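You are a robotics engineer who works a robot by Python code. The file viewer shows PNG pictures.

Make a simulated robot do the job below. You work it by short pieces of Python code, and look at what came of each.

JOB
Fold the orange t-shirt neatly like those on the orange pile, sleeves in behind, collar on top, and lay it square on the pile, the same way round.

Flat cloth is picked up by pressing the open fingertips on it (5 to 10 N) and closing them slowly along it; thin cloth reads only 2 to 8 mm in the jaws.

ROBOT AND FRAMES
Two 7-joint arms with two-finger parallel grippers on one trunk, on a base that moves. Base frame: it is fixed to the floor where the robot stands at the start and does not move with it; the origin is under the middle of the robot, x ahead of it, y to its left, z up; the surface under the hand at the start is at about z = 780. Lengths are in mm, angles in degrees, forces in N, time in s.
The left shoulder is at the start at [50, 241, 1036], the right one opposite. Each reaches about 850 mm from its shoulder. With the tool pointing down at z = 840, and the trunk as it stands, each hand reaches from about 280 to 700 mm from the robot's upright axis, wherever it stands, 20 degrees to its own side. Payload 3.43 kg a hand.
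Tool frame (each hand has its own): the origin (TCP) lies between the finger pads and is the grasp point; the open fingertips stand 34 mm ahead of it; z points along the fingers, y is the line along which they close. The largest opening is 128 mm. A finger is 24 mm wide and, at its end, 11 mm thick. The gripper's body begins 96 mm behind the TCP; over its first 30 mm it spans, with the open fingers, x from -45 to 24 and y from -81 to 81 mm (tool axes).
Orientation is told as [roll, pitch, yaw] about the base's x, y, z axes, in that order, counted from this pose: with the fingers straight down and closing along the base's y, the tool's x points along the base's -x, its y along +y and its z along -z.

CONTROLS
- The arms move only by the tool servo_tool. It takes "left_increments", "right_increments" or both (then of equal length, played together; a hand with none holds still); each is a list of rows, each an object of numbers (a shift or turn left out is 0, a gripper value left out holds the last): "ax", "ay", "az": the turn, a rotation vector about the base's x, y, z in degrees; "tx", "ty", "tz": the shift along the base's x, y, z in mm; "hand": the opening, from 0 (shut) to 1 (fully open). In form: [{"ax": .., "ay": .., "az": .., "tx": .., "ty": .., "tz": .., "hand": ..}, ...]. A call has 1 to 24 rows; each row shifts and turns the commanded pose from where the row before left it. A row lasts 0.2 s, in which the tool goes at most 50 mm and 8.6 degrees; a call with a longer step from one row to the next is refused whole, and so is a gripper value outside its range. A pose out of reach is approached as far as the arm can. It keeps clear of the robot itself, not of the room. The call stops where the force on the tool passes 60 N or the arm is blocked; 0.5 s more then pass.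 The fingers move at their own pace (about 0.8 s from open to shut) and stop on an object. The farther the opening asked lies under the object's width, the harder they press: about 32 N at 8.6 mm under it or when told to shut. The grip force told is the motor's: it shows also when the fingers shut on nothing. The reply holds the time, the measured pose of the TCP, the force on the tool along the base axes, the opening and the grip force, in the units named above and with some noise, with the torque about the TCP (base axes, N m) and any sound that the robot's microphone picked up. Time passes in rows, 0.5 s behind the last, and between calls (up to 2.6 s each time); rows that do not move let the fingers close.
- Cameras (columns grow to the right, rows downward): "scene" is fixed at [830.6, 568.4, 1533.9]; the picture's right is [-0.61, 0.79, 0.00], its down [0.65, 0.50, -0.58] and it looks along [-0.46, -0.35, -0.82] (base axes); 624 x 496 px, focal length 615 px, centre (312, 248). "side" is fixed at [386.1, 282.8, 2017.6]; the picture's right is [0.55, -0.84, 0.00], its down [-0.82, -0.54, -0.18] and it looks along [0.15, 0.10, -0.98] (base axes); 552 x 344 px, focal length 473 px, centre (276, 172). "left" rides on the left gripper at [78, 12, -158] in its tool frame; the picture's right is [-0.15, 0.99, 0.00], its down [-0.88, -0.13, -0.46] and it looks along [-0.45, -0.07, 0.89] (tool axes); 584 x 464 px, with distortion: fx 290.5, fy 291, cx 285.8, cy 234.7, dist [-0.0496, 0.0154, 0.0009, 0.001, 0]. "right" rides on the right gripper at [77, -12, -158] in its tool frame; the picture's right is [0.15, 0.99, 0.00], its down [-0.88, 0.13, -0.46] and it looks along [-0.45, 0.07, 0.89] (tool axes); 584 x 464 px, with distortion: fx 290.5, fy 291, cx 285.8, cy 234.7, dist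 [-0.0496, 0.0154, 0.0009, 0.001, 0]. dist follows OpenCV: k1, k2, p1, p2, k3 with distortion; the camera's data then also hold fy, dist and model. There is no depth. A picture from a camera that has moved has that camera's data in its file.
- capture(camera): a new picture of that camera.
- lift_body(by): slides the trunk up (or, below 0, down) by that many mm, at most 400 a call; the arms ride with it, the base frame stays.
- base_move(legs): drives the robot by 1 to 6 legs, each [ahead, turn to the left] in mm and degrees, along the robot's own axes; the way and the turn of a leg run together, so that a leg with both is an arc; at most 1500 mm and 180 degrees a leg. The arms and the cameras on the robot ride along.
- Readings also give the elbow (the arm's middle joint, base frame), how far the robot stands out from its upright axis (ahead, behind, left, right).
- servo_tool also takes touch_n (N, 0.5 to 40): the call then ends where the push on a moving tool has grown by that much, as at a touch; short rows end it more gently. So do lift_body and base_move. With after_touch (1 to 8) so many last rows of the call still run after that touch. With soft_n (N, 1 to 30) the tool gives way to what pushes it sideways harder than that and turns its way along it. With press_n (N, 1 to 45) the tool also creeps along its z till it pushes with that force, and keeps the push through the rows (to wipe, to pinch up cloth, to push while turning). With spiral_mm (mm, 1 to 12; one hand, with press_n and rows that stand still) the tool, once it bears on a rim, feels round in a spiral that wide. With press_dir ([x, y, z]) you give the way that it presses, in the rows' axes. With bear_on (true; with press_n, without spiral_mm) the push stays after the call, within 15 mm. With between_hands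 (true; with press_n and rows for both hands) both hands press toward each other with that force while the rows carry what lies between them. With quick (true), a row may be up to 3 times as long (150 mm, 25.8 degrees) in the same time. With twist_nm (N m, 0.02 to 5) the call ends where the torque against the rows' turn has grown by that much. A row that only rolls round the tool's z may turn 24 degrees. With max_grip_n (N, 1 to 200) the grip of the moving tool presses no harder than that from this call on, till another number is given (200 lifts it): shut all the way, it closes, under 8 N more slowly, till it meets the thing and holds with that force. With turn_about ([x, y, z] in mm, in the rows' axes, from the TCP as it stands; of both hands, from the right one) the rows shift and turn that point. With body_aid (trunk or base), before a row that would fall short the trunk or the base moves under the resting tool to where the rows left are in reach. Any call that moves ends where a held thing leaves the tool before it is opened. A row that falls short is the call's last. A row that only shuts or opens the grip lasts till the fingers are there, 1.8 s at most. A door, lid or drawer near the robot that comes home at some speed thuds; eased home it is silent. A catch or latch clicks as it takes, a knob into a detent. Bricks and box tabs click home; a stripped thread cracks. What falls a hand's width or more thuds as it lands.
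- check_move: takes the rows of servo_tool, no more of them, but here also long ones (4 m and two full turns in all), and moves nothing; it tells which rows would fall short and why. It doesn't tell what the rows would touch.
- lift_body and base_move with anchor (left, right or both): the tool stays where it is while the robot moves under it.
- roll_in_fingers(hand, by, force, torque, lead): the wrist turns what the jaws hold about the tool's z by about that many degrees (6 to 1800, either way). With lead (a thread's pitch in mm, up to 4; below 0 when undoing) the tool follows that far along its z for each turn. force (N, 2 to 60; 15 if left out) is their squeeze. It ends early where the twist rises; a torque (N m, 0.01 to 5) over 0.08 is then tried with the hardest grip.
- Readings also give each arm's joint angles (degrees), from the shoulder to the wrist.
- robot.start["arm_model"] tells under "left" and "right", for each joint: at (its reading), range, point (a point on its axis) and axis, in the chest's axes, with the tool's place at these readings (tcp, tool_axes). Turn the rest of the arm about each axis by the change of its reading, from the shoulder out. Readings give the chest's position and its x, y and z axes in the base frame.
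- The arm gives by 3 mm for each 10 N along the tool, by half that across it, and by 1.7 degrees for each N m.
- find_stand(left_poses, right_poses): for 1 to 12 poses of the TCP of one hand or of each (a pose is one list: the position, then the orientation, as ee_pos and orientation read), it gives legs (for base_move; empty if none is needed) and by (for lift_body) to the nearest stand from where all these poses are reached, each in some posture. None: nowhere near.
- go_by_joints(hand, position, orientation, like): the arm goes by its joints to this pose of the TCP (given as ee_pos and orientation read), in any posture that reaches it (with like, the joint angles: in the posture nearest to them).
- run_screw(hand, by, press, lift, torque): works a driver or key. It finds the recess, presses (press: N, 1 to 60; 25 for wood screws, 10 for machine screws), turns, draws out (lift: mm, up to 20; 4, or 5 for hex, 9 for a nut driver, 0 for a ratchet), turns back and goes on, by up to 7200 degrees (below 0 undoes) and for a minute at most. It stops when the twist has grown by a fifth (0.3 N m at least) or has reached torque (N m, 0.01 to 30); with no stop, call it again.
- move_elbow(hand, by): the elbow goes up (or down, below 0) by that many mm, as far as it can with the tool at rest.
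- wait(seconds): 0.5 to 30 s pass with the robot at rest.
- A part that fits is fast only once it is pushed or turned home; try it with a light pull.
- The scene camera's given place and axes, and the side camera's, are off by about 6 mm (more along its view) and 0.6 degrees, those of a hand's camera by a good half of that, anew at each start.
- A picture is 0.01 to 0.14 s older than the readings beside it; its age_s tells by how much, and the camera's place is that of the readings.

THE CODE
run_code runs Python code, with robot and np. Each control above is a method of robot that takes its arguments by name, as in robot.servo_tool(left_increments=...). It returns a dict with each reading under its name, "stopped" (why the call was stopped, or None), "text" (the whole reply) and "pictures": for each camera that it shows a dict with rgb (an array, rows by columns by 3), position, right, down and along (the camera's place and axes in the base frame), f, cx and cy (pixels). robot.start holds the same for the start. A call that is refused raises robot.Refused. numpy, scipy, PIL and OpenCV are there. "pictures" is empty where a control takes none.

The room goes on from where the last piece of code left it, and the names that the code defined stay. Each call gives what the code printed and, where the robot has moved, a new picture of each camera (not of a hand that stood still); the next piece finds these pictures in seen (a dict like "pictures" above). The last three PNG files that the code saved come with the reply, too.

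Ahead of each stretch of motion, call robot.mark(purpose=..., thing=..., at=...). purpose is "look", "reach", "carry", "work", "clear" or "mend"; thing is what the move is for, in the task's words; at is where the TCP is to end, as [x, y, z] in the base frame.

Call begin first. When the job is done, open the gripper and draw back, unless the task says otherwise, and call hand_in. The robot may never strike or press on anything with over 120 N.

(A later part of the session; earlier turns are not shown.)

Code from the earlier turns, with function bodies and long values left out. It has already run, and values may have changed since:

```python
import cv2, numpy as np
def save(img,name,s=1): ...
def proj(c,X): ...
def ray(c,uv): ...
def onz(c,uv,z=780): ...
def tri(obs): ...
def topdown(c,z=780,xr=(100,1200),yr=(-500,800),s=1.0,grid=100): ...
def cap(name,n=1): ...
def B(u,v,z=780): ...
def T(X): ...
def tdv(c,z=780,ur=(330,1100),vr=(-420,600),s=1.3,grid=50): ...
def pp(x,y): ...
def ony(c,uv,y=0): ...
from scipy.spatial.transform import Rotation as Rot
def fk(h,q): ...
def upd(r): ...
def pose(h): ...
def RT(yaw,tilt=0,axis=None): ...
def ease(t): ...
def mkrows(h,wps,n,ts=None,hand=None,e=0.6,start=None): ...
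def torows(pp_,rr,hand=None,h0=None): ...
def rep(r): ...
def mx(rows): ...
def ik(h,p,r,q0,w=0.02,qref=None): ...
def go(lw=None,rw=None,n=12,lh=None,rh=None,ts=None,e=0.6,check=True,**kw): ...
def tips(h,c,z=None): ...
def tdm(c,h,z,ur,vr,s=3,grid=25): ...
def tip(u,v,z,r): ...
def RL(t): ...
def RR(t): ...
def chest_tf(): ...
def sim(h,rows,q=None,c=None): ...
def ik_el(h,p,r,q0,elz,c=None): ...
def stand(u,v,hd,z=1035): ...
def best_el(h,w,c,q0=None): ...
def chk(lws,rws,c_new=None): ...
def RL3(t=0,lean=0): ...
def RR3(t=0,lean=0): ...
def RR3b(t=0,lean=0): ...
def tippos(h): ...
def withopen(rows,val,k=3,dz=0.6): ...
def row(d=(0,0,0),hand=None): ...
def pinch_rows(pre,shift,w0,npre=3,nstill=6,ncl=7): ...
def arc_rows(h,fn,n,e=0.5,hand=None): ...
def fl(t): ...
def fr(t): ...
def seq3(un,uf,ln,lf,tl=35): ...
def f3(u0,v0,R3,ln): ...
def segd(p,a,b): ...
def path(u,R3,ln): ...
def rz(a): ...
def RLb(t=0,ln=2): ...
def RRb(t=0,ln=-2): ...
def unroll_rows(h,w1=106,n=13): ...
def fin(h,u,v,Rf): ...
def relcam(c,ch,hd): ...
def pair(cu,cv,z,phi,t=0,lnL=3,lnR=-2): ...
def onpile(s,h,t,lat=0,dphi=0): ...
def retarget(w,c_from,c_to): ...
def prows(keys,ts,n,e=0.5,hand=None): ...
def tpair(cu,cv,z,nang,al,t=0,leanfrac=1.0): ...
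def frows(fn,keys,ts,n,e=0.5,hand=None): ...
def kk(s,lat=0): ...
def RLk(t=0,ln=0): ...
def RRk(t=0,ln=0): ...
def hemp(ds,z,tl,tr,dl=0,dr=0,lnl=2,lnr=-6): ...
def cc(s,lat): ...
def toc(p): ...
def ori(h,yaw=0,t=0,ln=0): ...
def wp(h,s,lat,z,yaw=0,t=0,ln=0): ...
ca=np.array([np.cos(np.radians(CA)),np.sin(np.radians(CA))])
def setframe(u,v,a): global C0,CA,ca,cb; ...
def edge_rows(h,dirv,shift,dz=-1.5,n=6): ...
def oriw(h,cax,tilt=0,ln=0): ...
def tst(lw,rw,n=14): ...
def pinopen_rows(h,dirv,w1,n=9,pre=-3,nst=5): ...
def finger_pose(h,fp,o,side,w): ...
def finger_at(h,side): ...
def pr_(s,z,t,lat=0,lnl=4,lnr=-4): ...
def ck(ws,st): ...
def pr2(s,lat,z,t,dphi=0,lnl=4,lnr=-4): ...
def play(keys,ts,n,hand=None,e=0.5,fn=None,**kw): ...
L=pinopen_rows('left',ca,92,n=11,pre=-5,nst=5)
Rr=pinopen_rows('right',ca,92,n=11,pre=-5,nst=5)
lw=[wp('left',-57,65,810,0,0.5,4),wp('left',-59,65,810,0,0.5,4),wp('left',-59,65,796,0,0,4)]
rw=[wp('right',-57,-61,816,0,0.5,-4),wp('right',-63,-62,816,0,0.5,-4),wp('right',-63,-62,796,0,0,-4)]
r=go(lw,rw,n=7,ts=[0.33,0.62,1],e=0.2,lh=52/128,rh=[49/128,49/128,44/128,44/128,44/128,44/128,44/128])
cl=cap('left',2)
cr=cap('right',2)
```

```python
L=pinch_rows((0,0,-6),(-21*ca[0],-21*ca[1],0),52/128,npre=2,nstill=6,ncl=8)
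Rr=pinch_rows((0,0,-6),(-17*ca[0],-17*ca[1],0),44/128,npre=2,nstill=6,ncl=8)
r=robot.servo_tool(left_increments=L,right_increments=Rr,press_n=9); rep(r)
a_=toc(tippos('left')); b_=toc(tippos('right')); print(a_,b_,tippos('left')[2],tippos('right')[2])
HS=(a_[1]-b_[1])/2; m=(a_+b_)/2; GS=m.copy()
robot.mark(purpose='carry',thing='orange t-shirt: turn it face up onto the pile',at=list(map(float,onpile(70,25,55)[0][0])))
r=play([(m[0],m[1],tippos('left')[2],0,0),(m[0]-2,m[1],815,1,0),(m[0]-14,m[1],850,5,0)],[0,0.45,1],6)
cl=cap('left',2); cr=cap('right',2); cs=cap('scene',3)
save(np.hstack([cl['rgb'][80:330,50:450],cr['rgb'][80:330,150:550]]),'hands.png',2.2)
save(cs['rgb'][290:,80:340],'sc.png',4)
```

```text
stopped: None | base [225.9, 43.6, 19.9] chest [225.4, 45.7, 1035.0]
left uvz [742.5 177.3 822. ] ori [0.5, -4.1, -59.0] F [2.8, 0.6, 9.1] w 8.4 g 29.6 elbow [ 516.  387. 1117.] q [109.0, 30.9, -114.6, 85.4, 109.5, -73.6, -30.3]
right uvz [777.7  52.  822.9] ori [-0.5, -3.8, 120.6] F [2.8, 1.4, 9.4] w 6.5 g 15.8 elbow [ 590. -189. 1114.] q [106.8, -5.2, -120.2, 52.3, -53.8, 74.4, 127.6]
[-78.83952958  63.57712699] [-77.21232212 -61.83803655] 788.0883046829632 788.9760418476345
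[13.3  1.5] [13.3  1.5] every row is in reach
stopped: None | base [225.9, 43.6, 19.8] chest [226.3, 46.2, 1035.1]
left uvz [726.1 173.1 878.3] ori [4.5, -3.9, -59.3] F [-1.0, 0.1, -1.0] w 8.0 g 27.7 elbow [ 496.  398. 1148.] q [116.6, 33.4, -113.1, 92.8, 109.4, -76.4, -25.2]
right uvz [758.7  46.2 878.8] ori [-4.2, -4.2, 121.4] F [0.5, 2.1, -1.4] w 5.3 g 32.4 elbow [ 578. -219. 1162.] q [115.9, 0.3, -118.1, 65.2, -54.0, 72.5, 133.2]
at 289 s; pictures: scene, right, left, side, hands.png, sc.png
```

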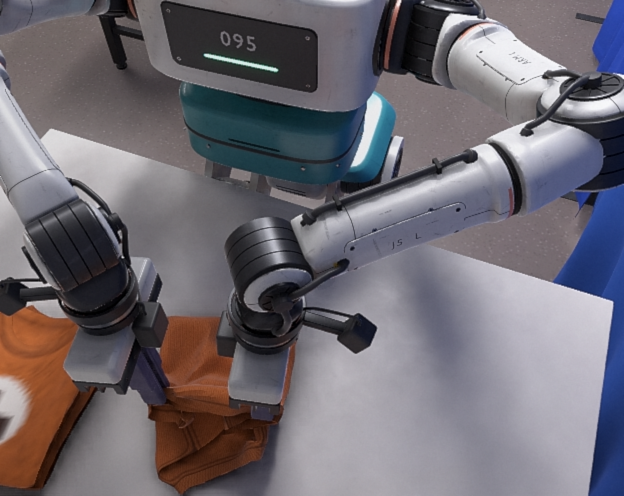

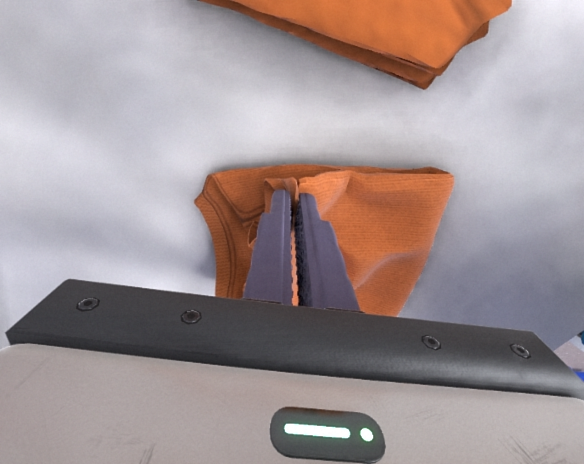

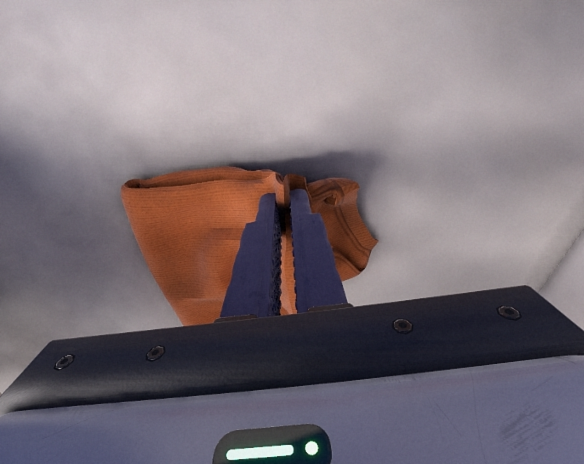

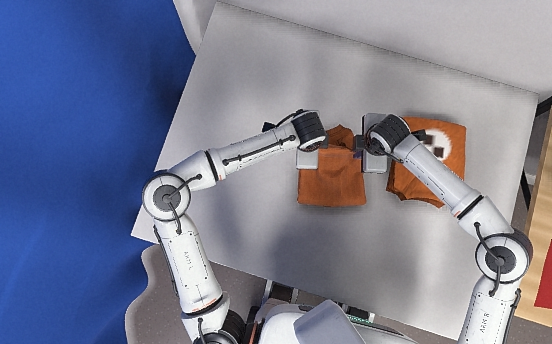

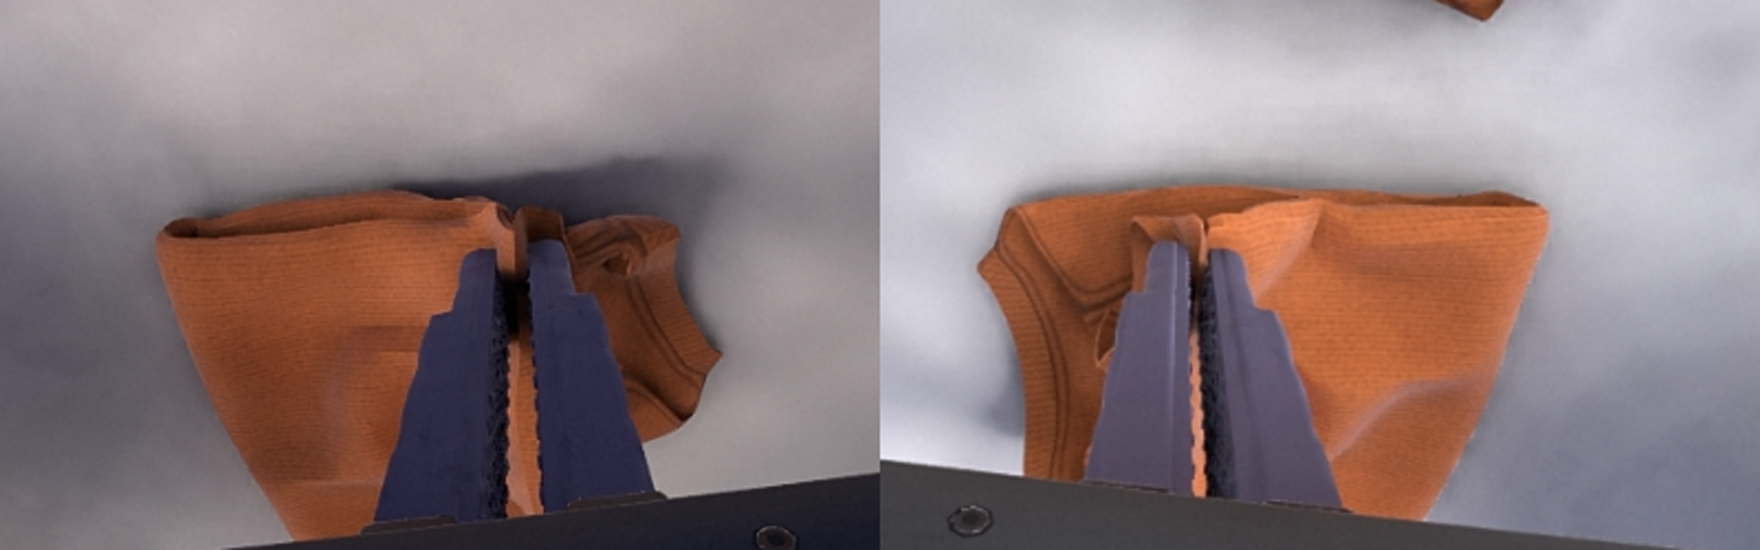

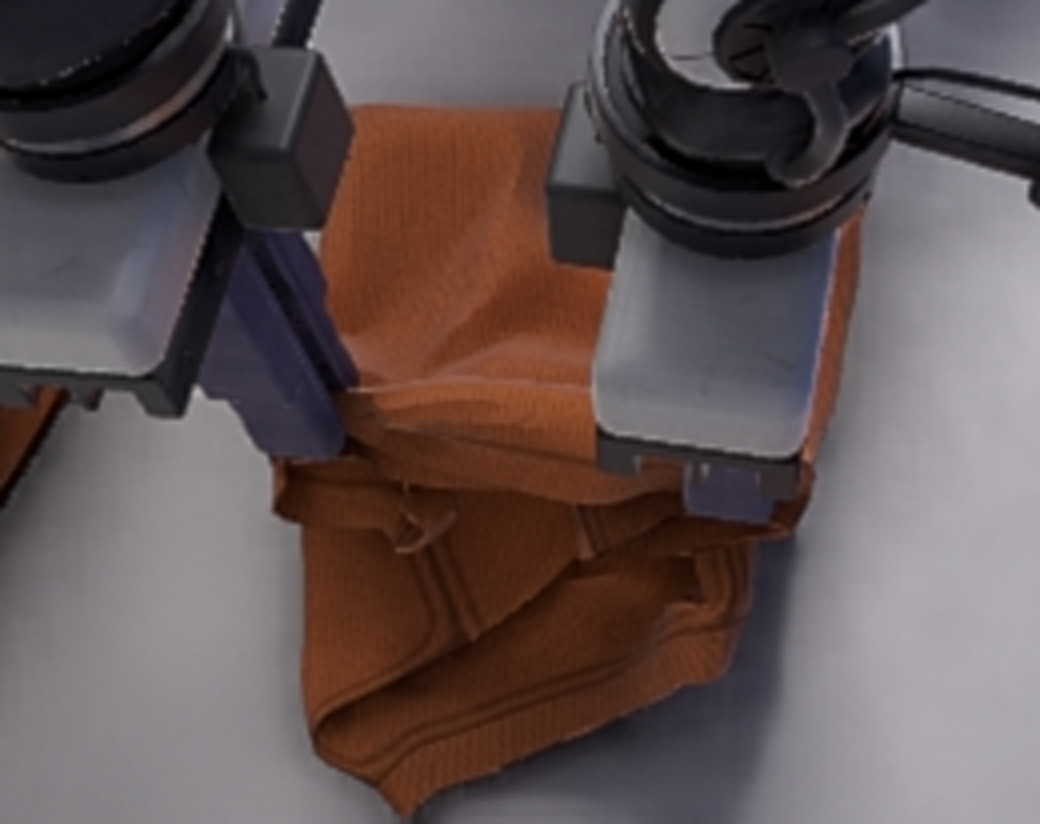

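```python
cl=cap('left',4); cr=cap('right',4); cs=cap('scene',4)
save(np.hstack([tdm(cl,['left'],790,(580,880),(-30,240),3,25),tdm(cr,['right'],790,(580,880),(-30,240),3,25)]),'td.png')
save(cl['rgb'][140:300,200:400],'l.png',6)
```

```text
at 289 s; pictures: td.png, l.png
```

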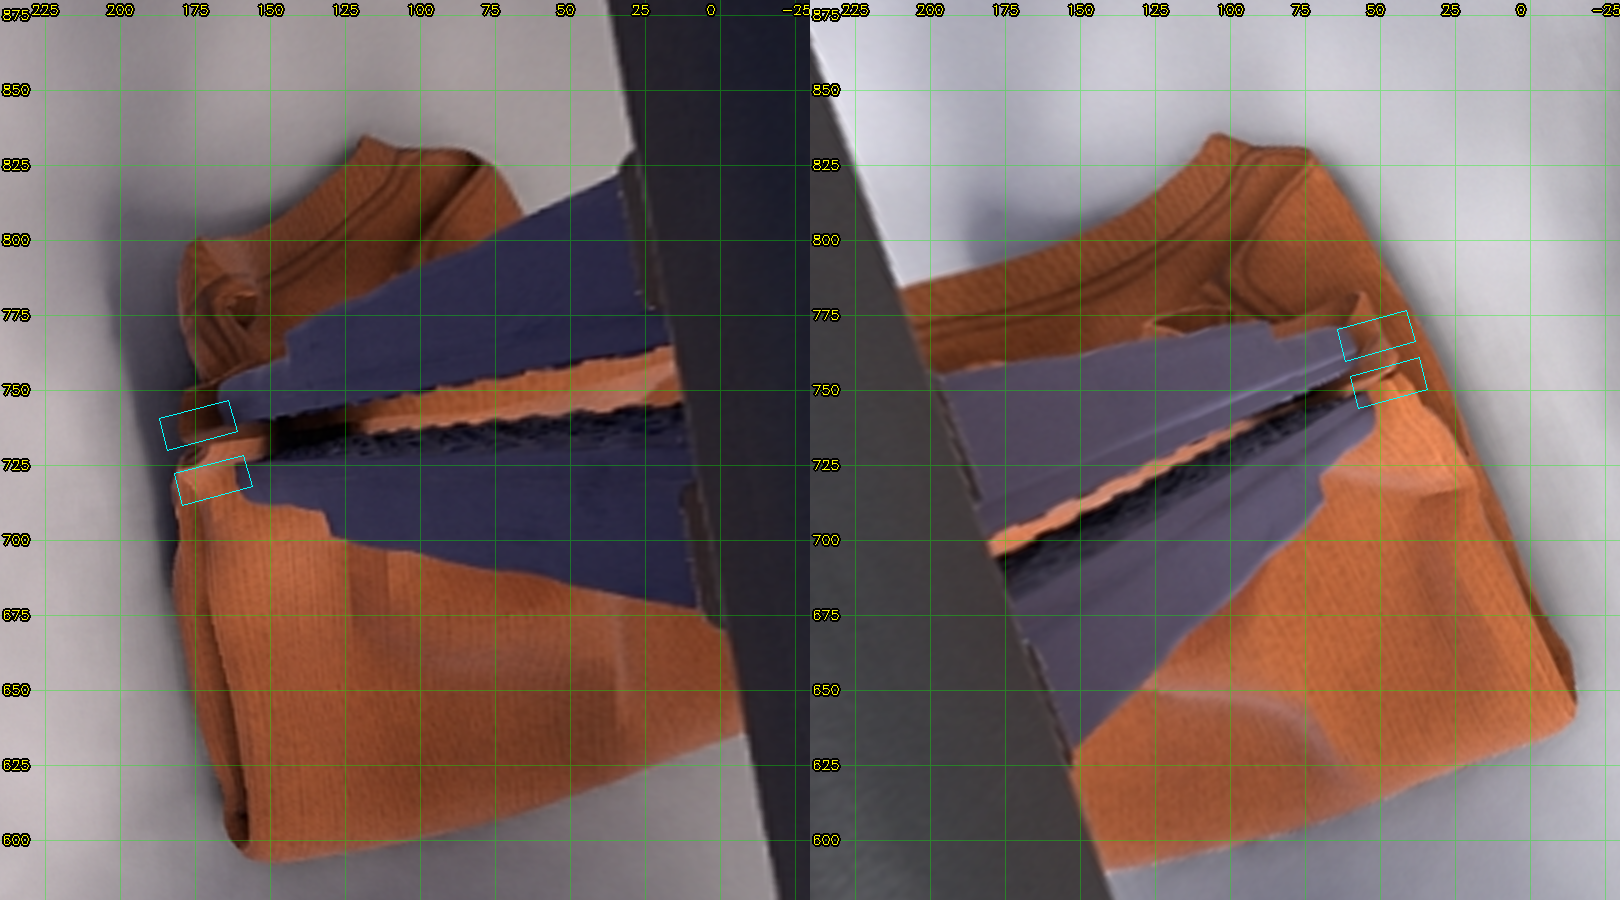

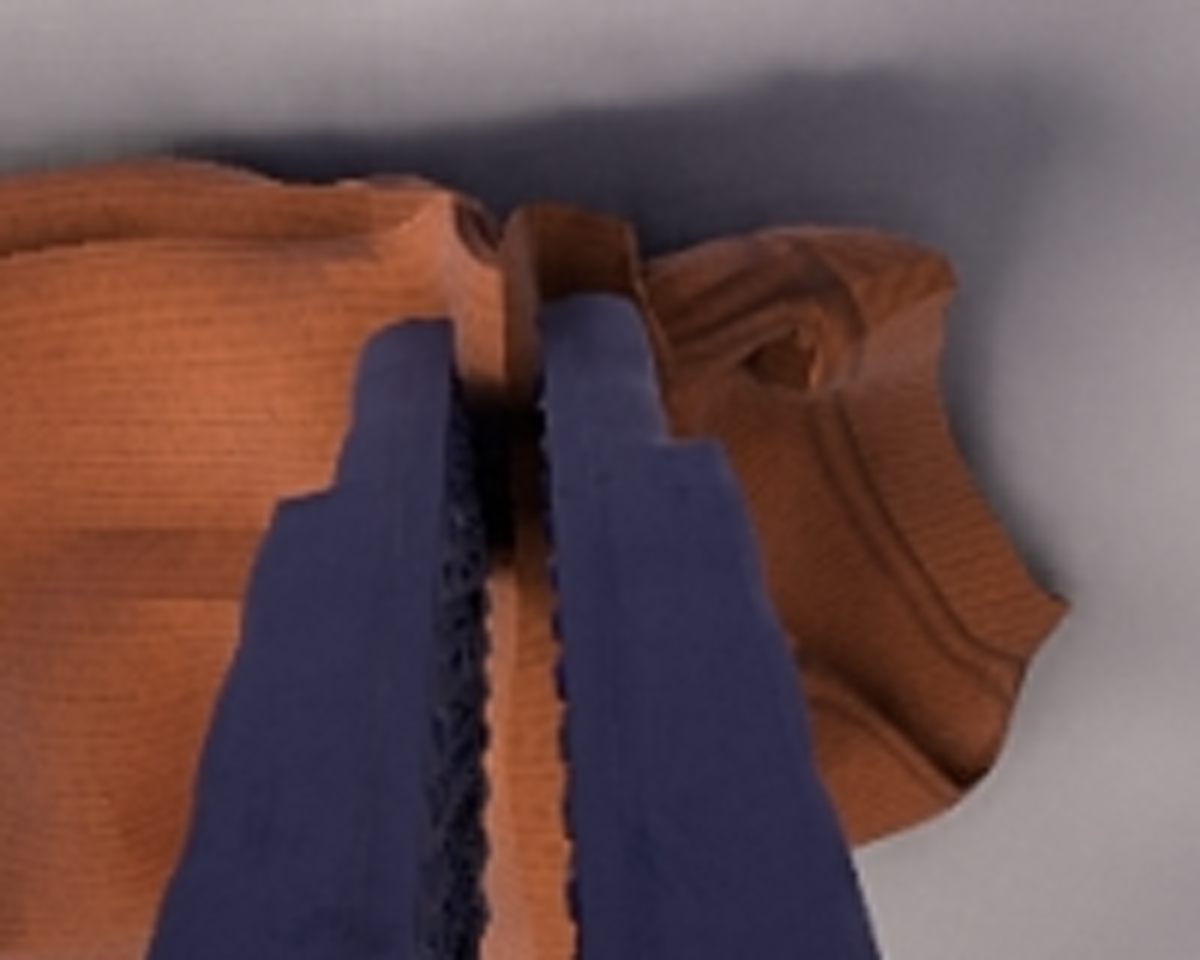

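```python
robot.mark(purpose='mend',thing='orange t-shirt: set the collar end down, the pinch missed the chest',at=list(map(float,pr2(m[0],m[1],796,0)[0][0])))
a_=toc(tippos('left')); b_=toc(tippos('right')); m1=(a_+b_)/2
r=play([(m1[0],m1[1],tippos('left')[2],4.5,0),(m[0]-4,m[1],815,1,0),(m[0]-2,m[1],796,0,0)],[0,0.6,1],6)
cl=cap('left',3); cr=cap('right',3); cs=cap('scene',3)
save(np.hstack([tdm(cl,['left'],790,(580,880),(-30,240),3,25),tdm(cr,['right'],790,(580,880),(-30,240),3,25)]),'td.png')
save(np.hstack([cl['rgb'][130:330,180:430],cr['rgb'][130:330,160:410]]),'hands.png',3.4)
```

```text
[10.7  1.2] [10.9  1.2] every row is in reach
stopped: None | base [225.9, 43.6, 19.9] chest [226.1, 46.2, 1035.1]
left uvz [742.  177.6 830.2] ori [0.4, -3.8, -59.0] F [1.3, 0.0, 0.5] w 8.0 g 27.8 elbow [ 515.  389. 1118.] q [109.2, 31.2, -113.3, 85.5, 109.3, -75.3, -30.0]
right uvz [775.4  52.4 830.3] ori [-0.3, -3.8, 120.7] F [0.5, 0.7, 0.9] w 5.3 g 32.5 elbow [ 589. -191. 1119.] q [107.6, -4.9, -119.5, 53.0, -53.8, 75.2, 128.1]
at 290 s; pictures: scene, right, left, side, td.png, hands.png
```

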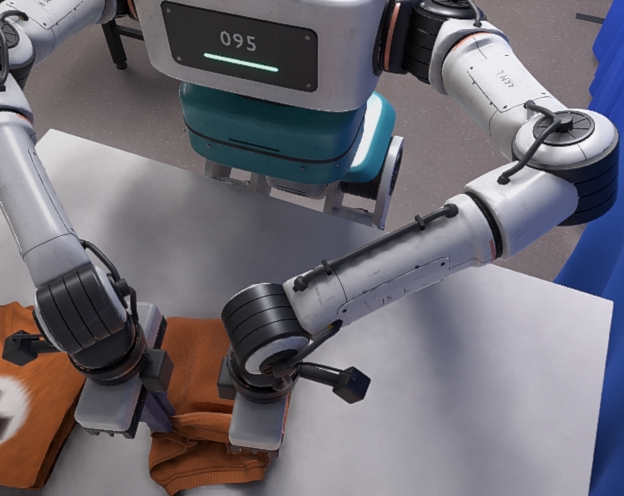

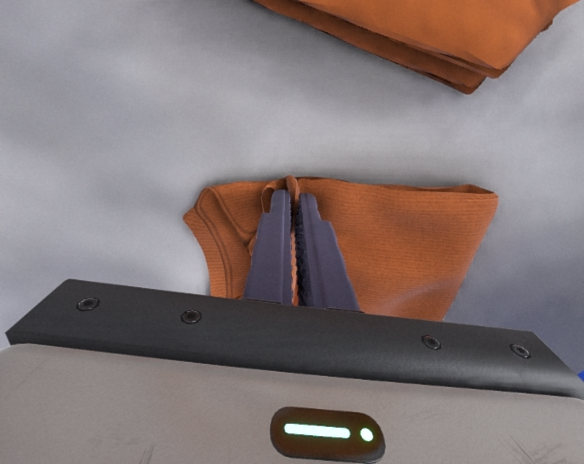

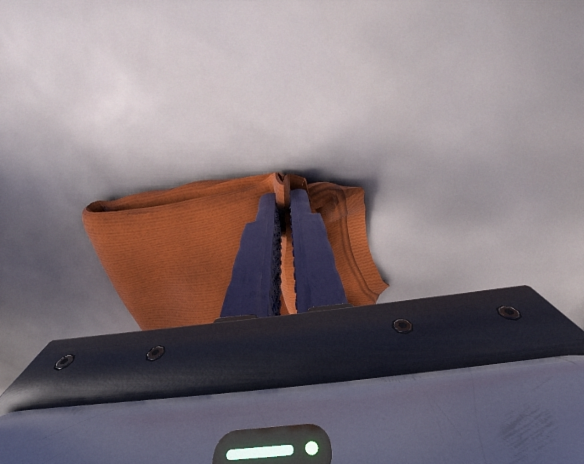

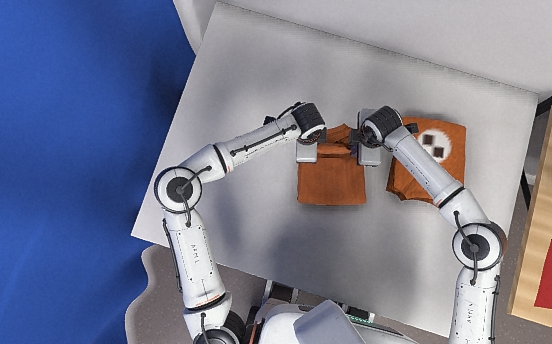

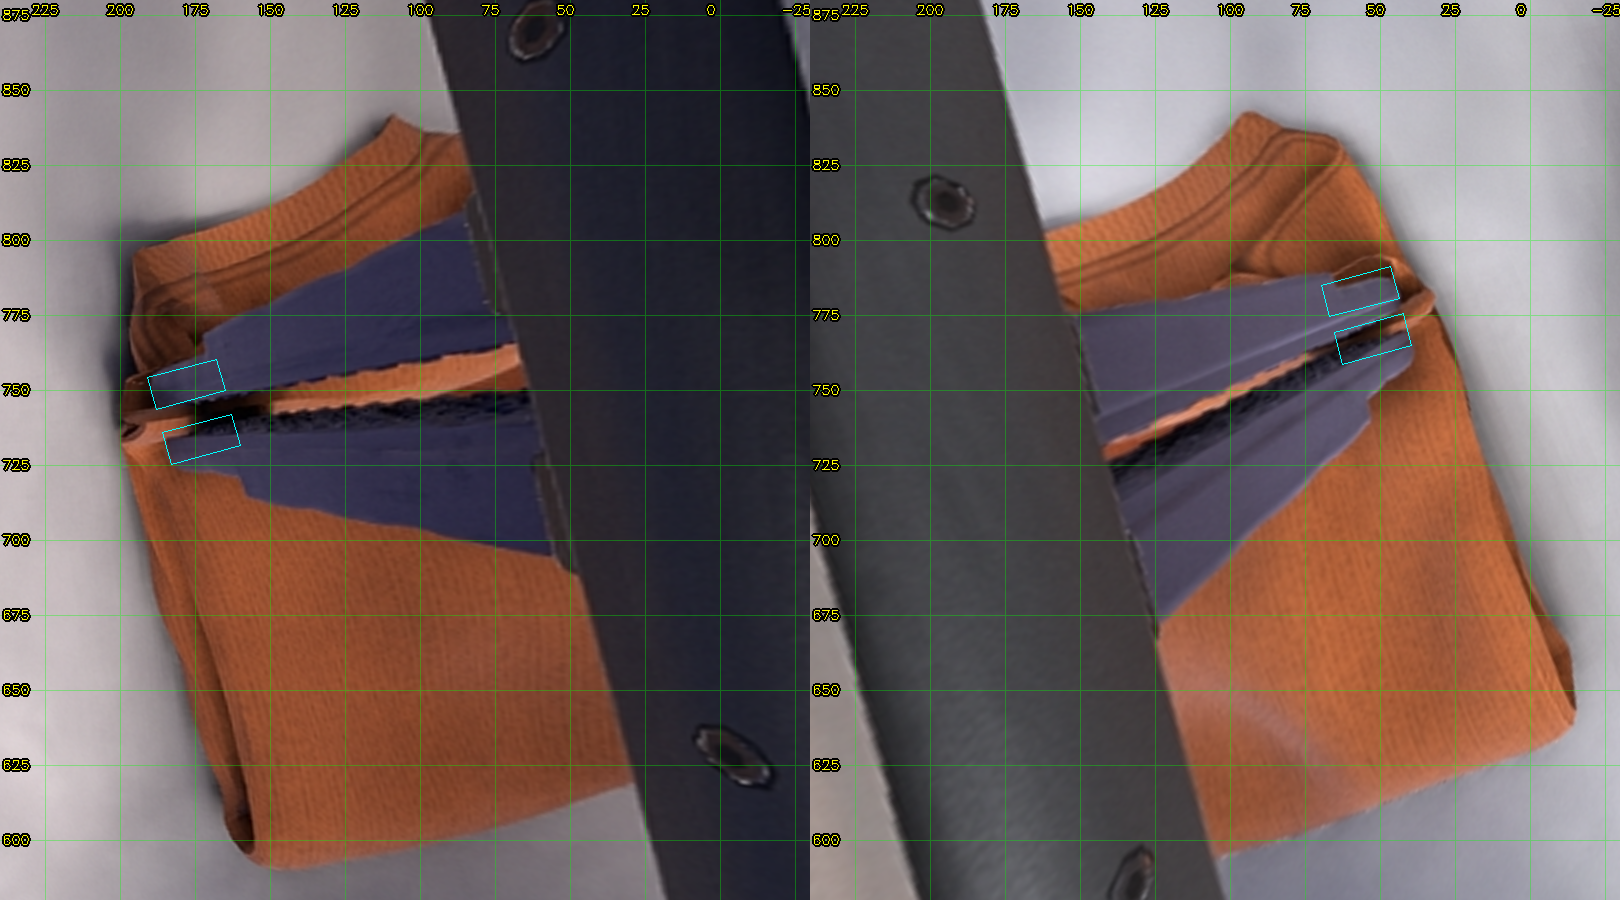

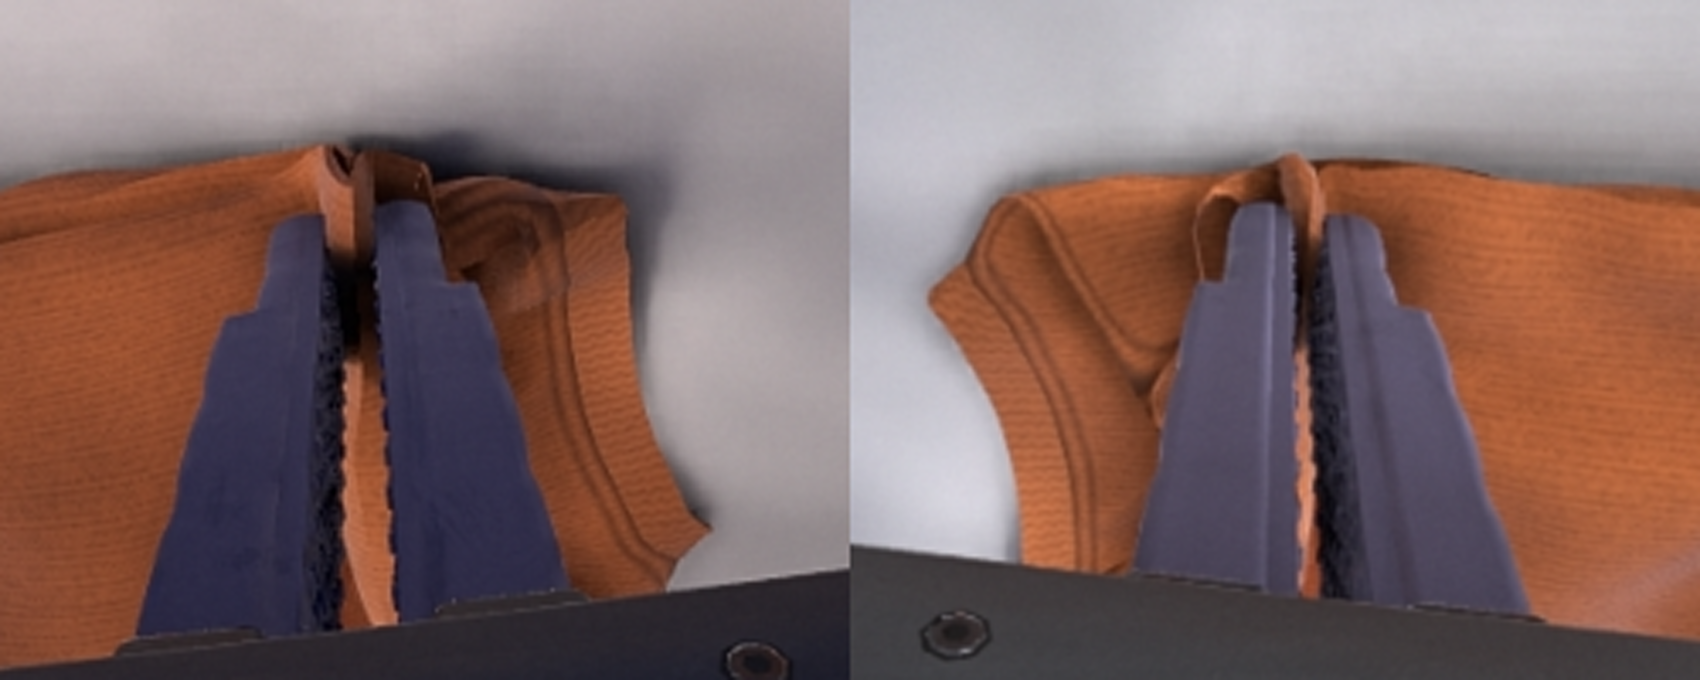

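```python
def sh(ds,dz,w): return row((ca[0]*ds,ca[1]*ds,dz),w/128)
rows=[sh(2,3,14),sh(3,6,20),sh(5,6,32),sh(7,3,46),sh(6,0,58),sh(1,0,58)]
r=robot.servo_tool(left_increments=rows,right_increments=rows); rep(r)
print(toc(tippos('left')),toc(tippos('right')),tippos('left')[2])
cl=cap('left',3); cr=cap('right',3); cs=cap('scene',3)
save(np.hstack([tdm(cl,['left'],793,(690,870),(60,240),4.5,25),tdm(cr,['right'],793,(690,870),(0,180),4.5,25)]),'td.png')
save(np.hstack([cl['rgb'][130:330,180:430],cr['rgb'][130:330,160:410]]),'hands.png',3.4)
save(cs['rgb'][330:,100:320],'sc.png',5)
```

```text
stopped: None | base [225.9, 43.6, 19.8] chest [226.2, 46.1, 1034.2]
left uvz [764.8 183.9 848. ] ori [-0.1, -3.9, -58.9] F [-0.9, -0.3, -0.8] w 58.1 g 0.1 elbow [ 521.  377. 1122.] q [109.7, 28.5, -113.0, 77.5, 112.3, -78.2, -35.2]
right uvz [798.   58.4 847.3] ori [-0.2, -3.8, 120.8] F [-0.3, 1.0, 0.0] w 58.5 g 0.0 elbow [ 585. -165. 1105.] q [105.4, -9.8, -118.5, 39.1, -53.0, 81.4, 121.7]
[-55.86859824  64.30376523] [-56.11621539 -60.93826553] 814.0787861846181
at 292 s; pictures: scene, right, left, side, td.png, hands.png, sc.png
```

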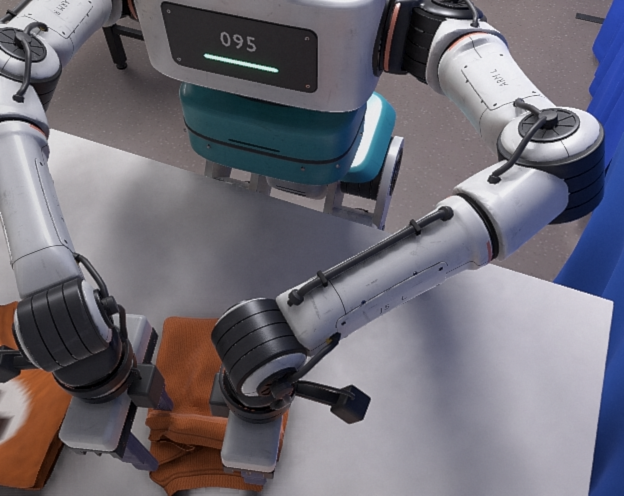

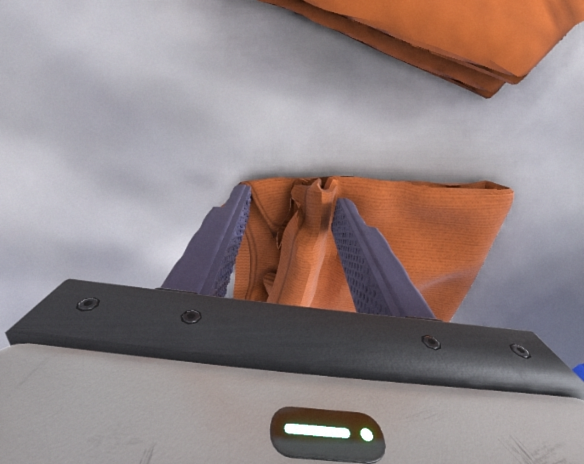

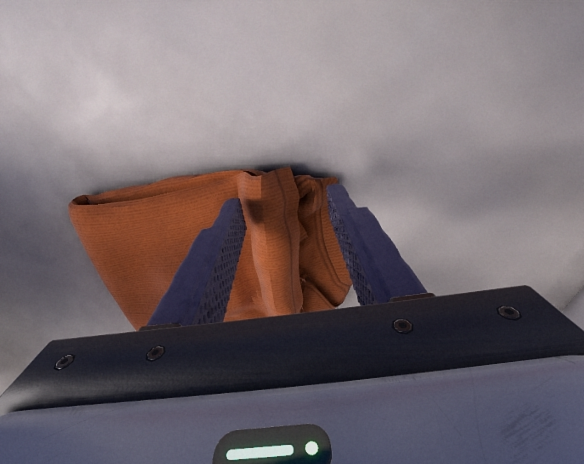

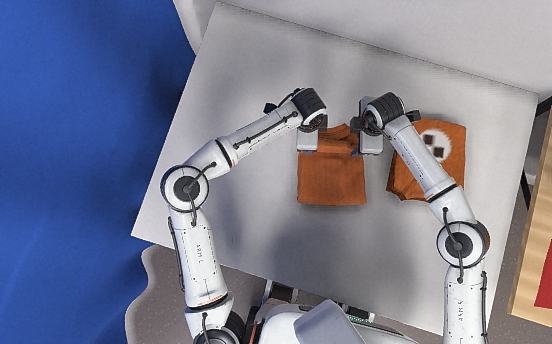

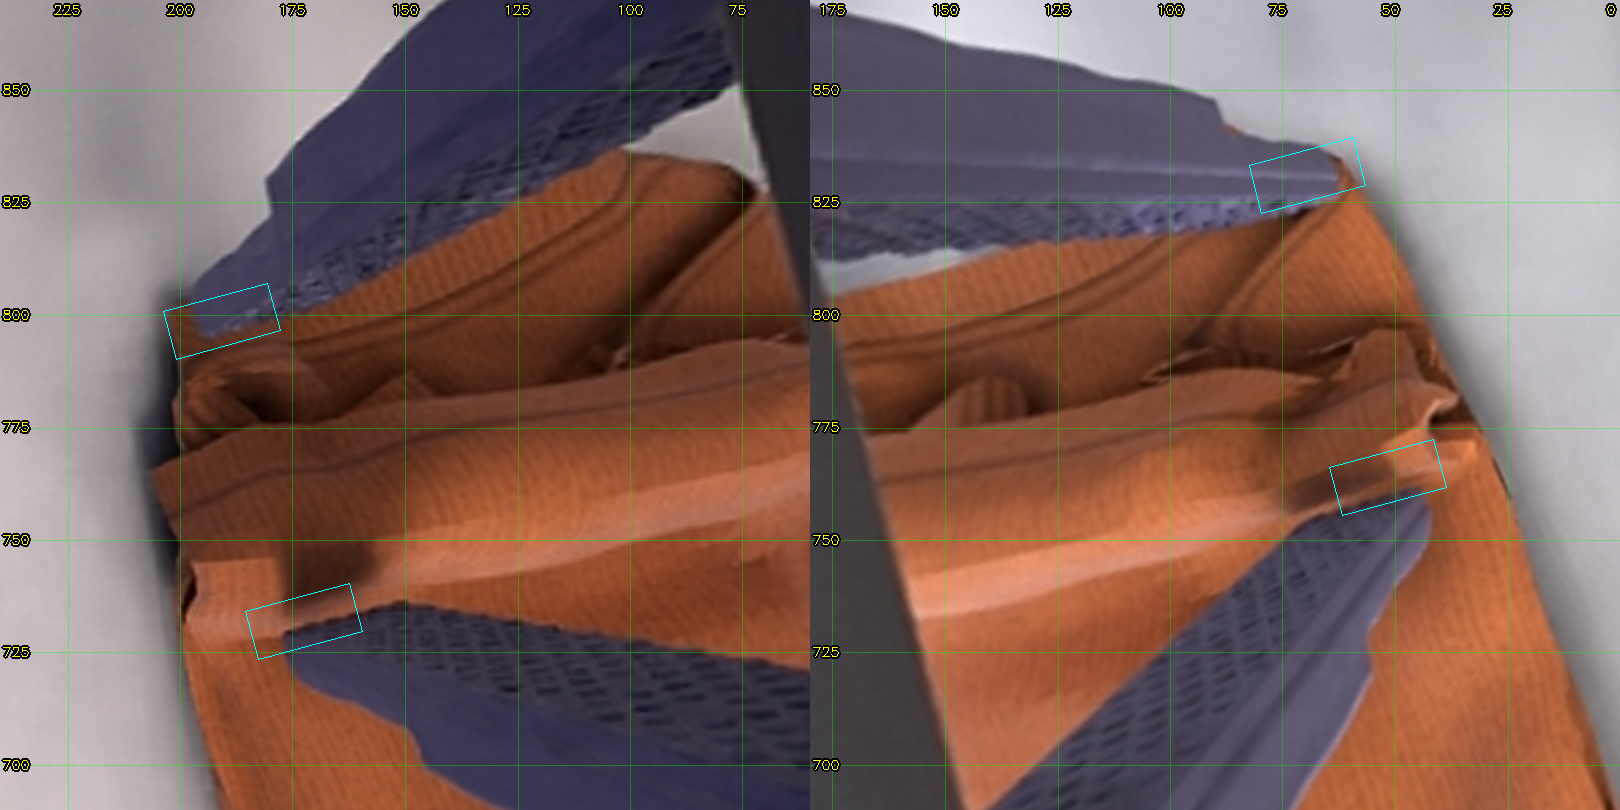

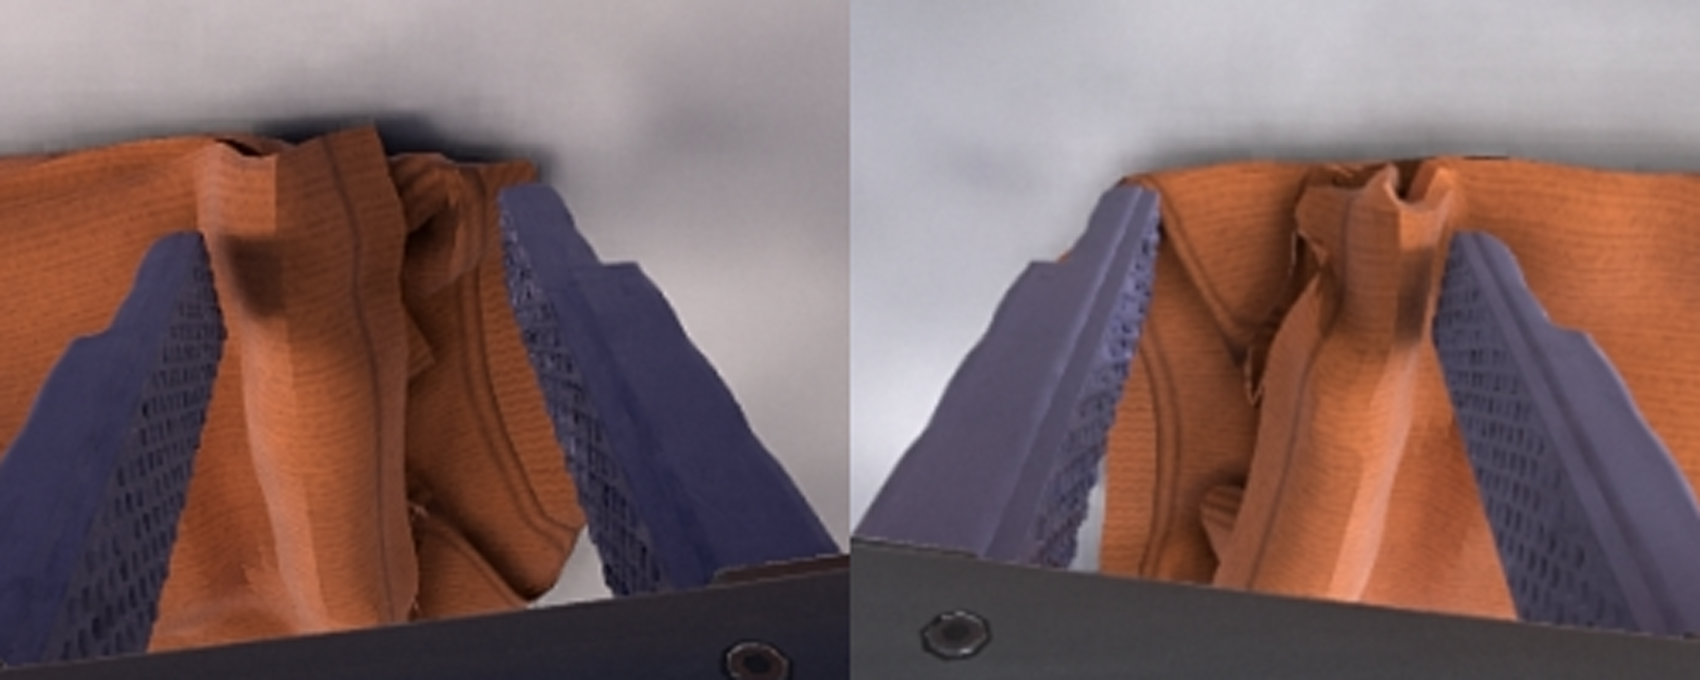

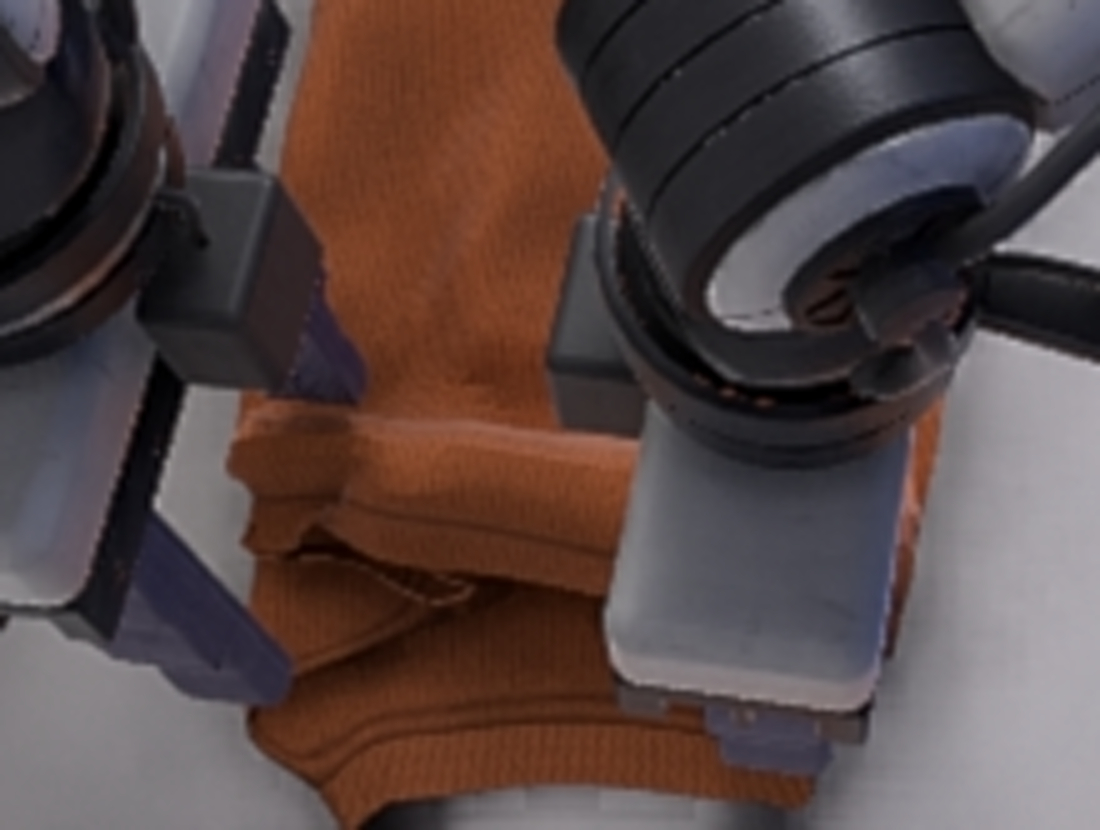

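```python
def inner_pose(h,s,lat,z,w,t,ln):
    "pose with the near finger's pad face at (s,lat), its tip at z"
    o=ori(h,0,t,ln); p=cc(s-5.5,lat); return finger_pose(h,(p[0],p[1],z),o,-ca,w)
def tilt_pinch(h,s,lat,z,w0,t0,t1,ln,n=9):
    ws=np.linspace(w0,12,n+1); ps=[]; rs=[]
    for w in ws:
        t=t0+(t1-t0)*((1/(w+11)-1/(w0+11))/(1/23-1/(w0+11)))**0.6
        p,o=inner_pose(h,s,lat,z,w,t,ln); ps.append(p); rs.append(o)
    rows=torows(np.array(ps),Rot.concatenate(rs),ws[1:]/128)
    return [row((0,0,-3)),row((0,0,-3))]+[row() for _ in range(6)]+rows+[row((-ca[0],-ca[1],0),0.0)]+[row(hand=0.0) for _ in range(3)]
PL=(-86,63,54,-7,-12,3); PR=(-86,-57,54,-5.5,-10,-6)
lw=[inner_pose('left',PL[0],PL[1],812,PL[2],-4,PL[5]),inner_pose('left',PL[0],PL[1],796,PL[2],PL[3],PL[5])]
rw=[inner_pose('right',PR[0],PR[1],812,PR[2],-3,PR[5]),inner_pose('right',PR[0],PR[1],796,PR[2],PR[3],PR[5])]
L0=mkrows('left',lw,5,None,54/128); R0_=mkrows('right',rw,5,None,54/128)
L1=tilt_pinch('left',PL[0],PL[1],789,*PL[2:]); R1=tilt_pinch('right',PR[0],PR[1],789,*PR[2:])
print(robot.check_move(left_increments=L0+L1[:2]+L1[8:],right_increments=R0_+R1[:2]+R1[8:])['text'])
for q,e,el in sim('right',R0_+R1)[::4]: print(np.round(q),np.round(e,1))
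```

```text
every row is in reach
[ 105.  -10. -118.   37.  -52.   83.  121.] 0.0
[  98.  -17. -118.   20.  -51.   90.  113.] 0.0
[  97.  -17. -118.   20.  -51.   89.  113.] 0.0
[  97.  -17. -118.   20.  -51.   89.  113.] 0.0
[  98.  -16. -118.   22.  -51.   90.  114.] 0.0
[  98.  -16. -118.   22.  -50.   92.  115.] 0.0
[  97.  -16. -118.   22.  -50.   93.  115.] 0.0
at 292 s; pictures: scene, side
```

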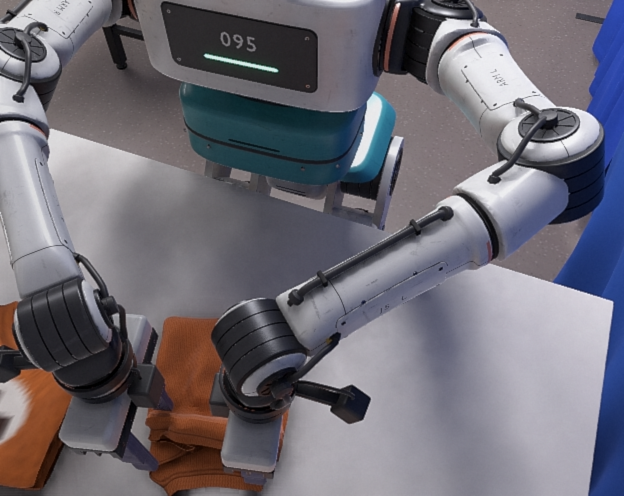

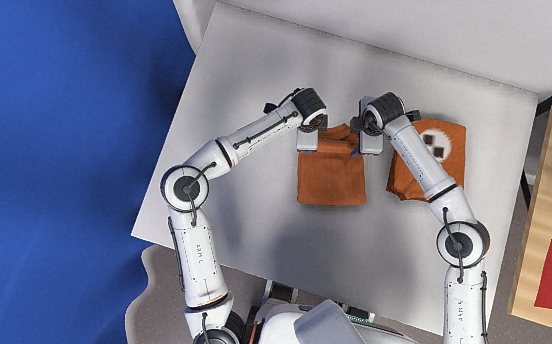

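```python
robot.mark(purpose='mend',thing='orange t-shirt: pinch the shoulders together with the hem',at=list(map(float,inner_pose('left',-86,63,789,10,-12,3)[0])))
r=robot.servo_tool(left_increments=L0,right_increments=R0_); rep(r)
print(finger_at('left',ca),finger_at('left',-ca),finger_at('right',ca),finger_at('right',-ca))
cl=cap('left',3); cr=cap('right',3)
save(np.hstack([tdm(cl,['left'],788,(690,870),(60,240),4.5,25),tdm(cr,['right'],788,(690,870),(0,180),4.5,25)]),'td.png')
```

```text
stopped: None | base [225.9, 43.6, 19.8] chest [226.1, 46.2, 1034.2]
left uvz [766.3 181.8 826. ] ori [-6.7, -3.0, -59.0] F [0.1, 0.4, 0.1] w 54.0 g 0.1 elbow [ 537.  358. 1101.] q [104.8, 24.6, -112.0, 68.2, 115.6, -83.0, -40.6]
right uvz [797.1  60.6 827. ] ori [5.3, -6.1, 120.3] F [-0.3, 1.1, -0.1] w 54.3 g 0.1 elbow [ 580. -134. 1068.] q [98.4, -15.7, -117.9, 22.4, -51.3, 89.0, 114.1]
[794.17394196 187.29064019 788.49187309] [731.74340887 170.85667822 796.06507794] [824.5832324   71.74330345 790.33822364] [761.76455947  54.95245586 796.33587061]
at 293 s; pictures: scene, right, left, side, td.png
```

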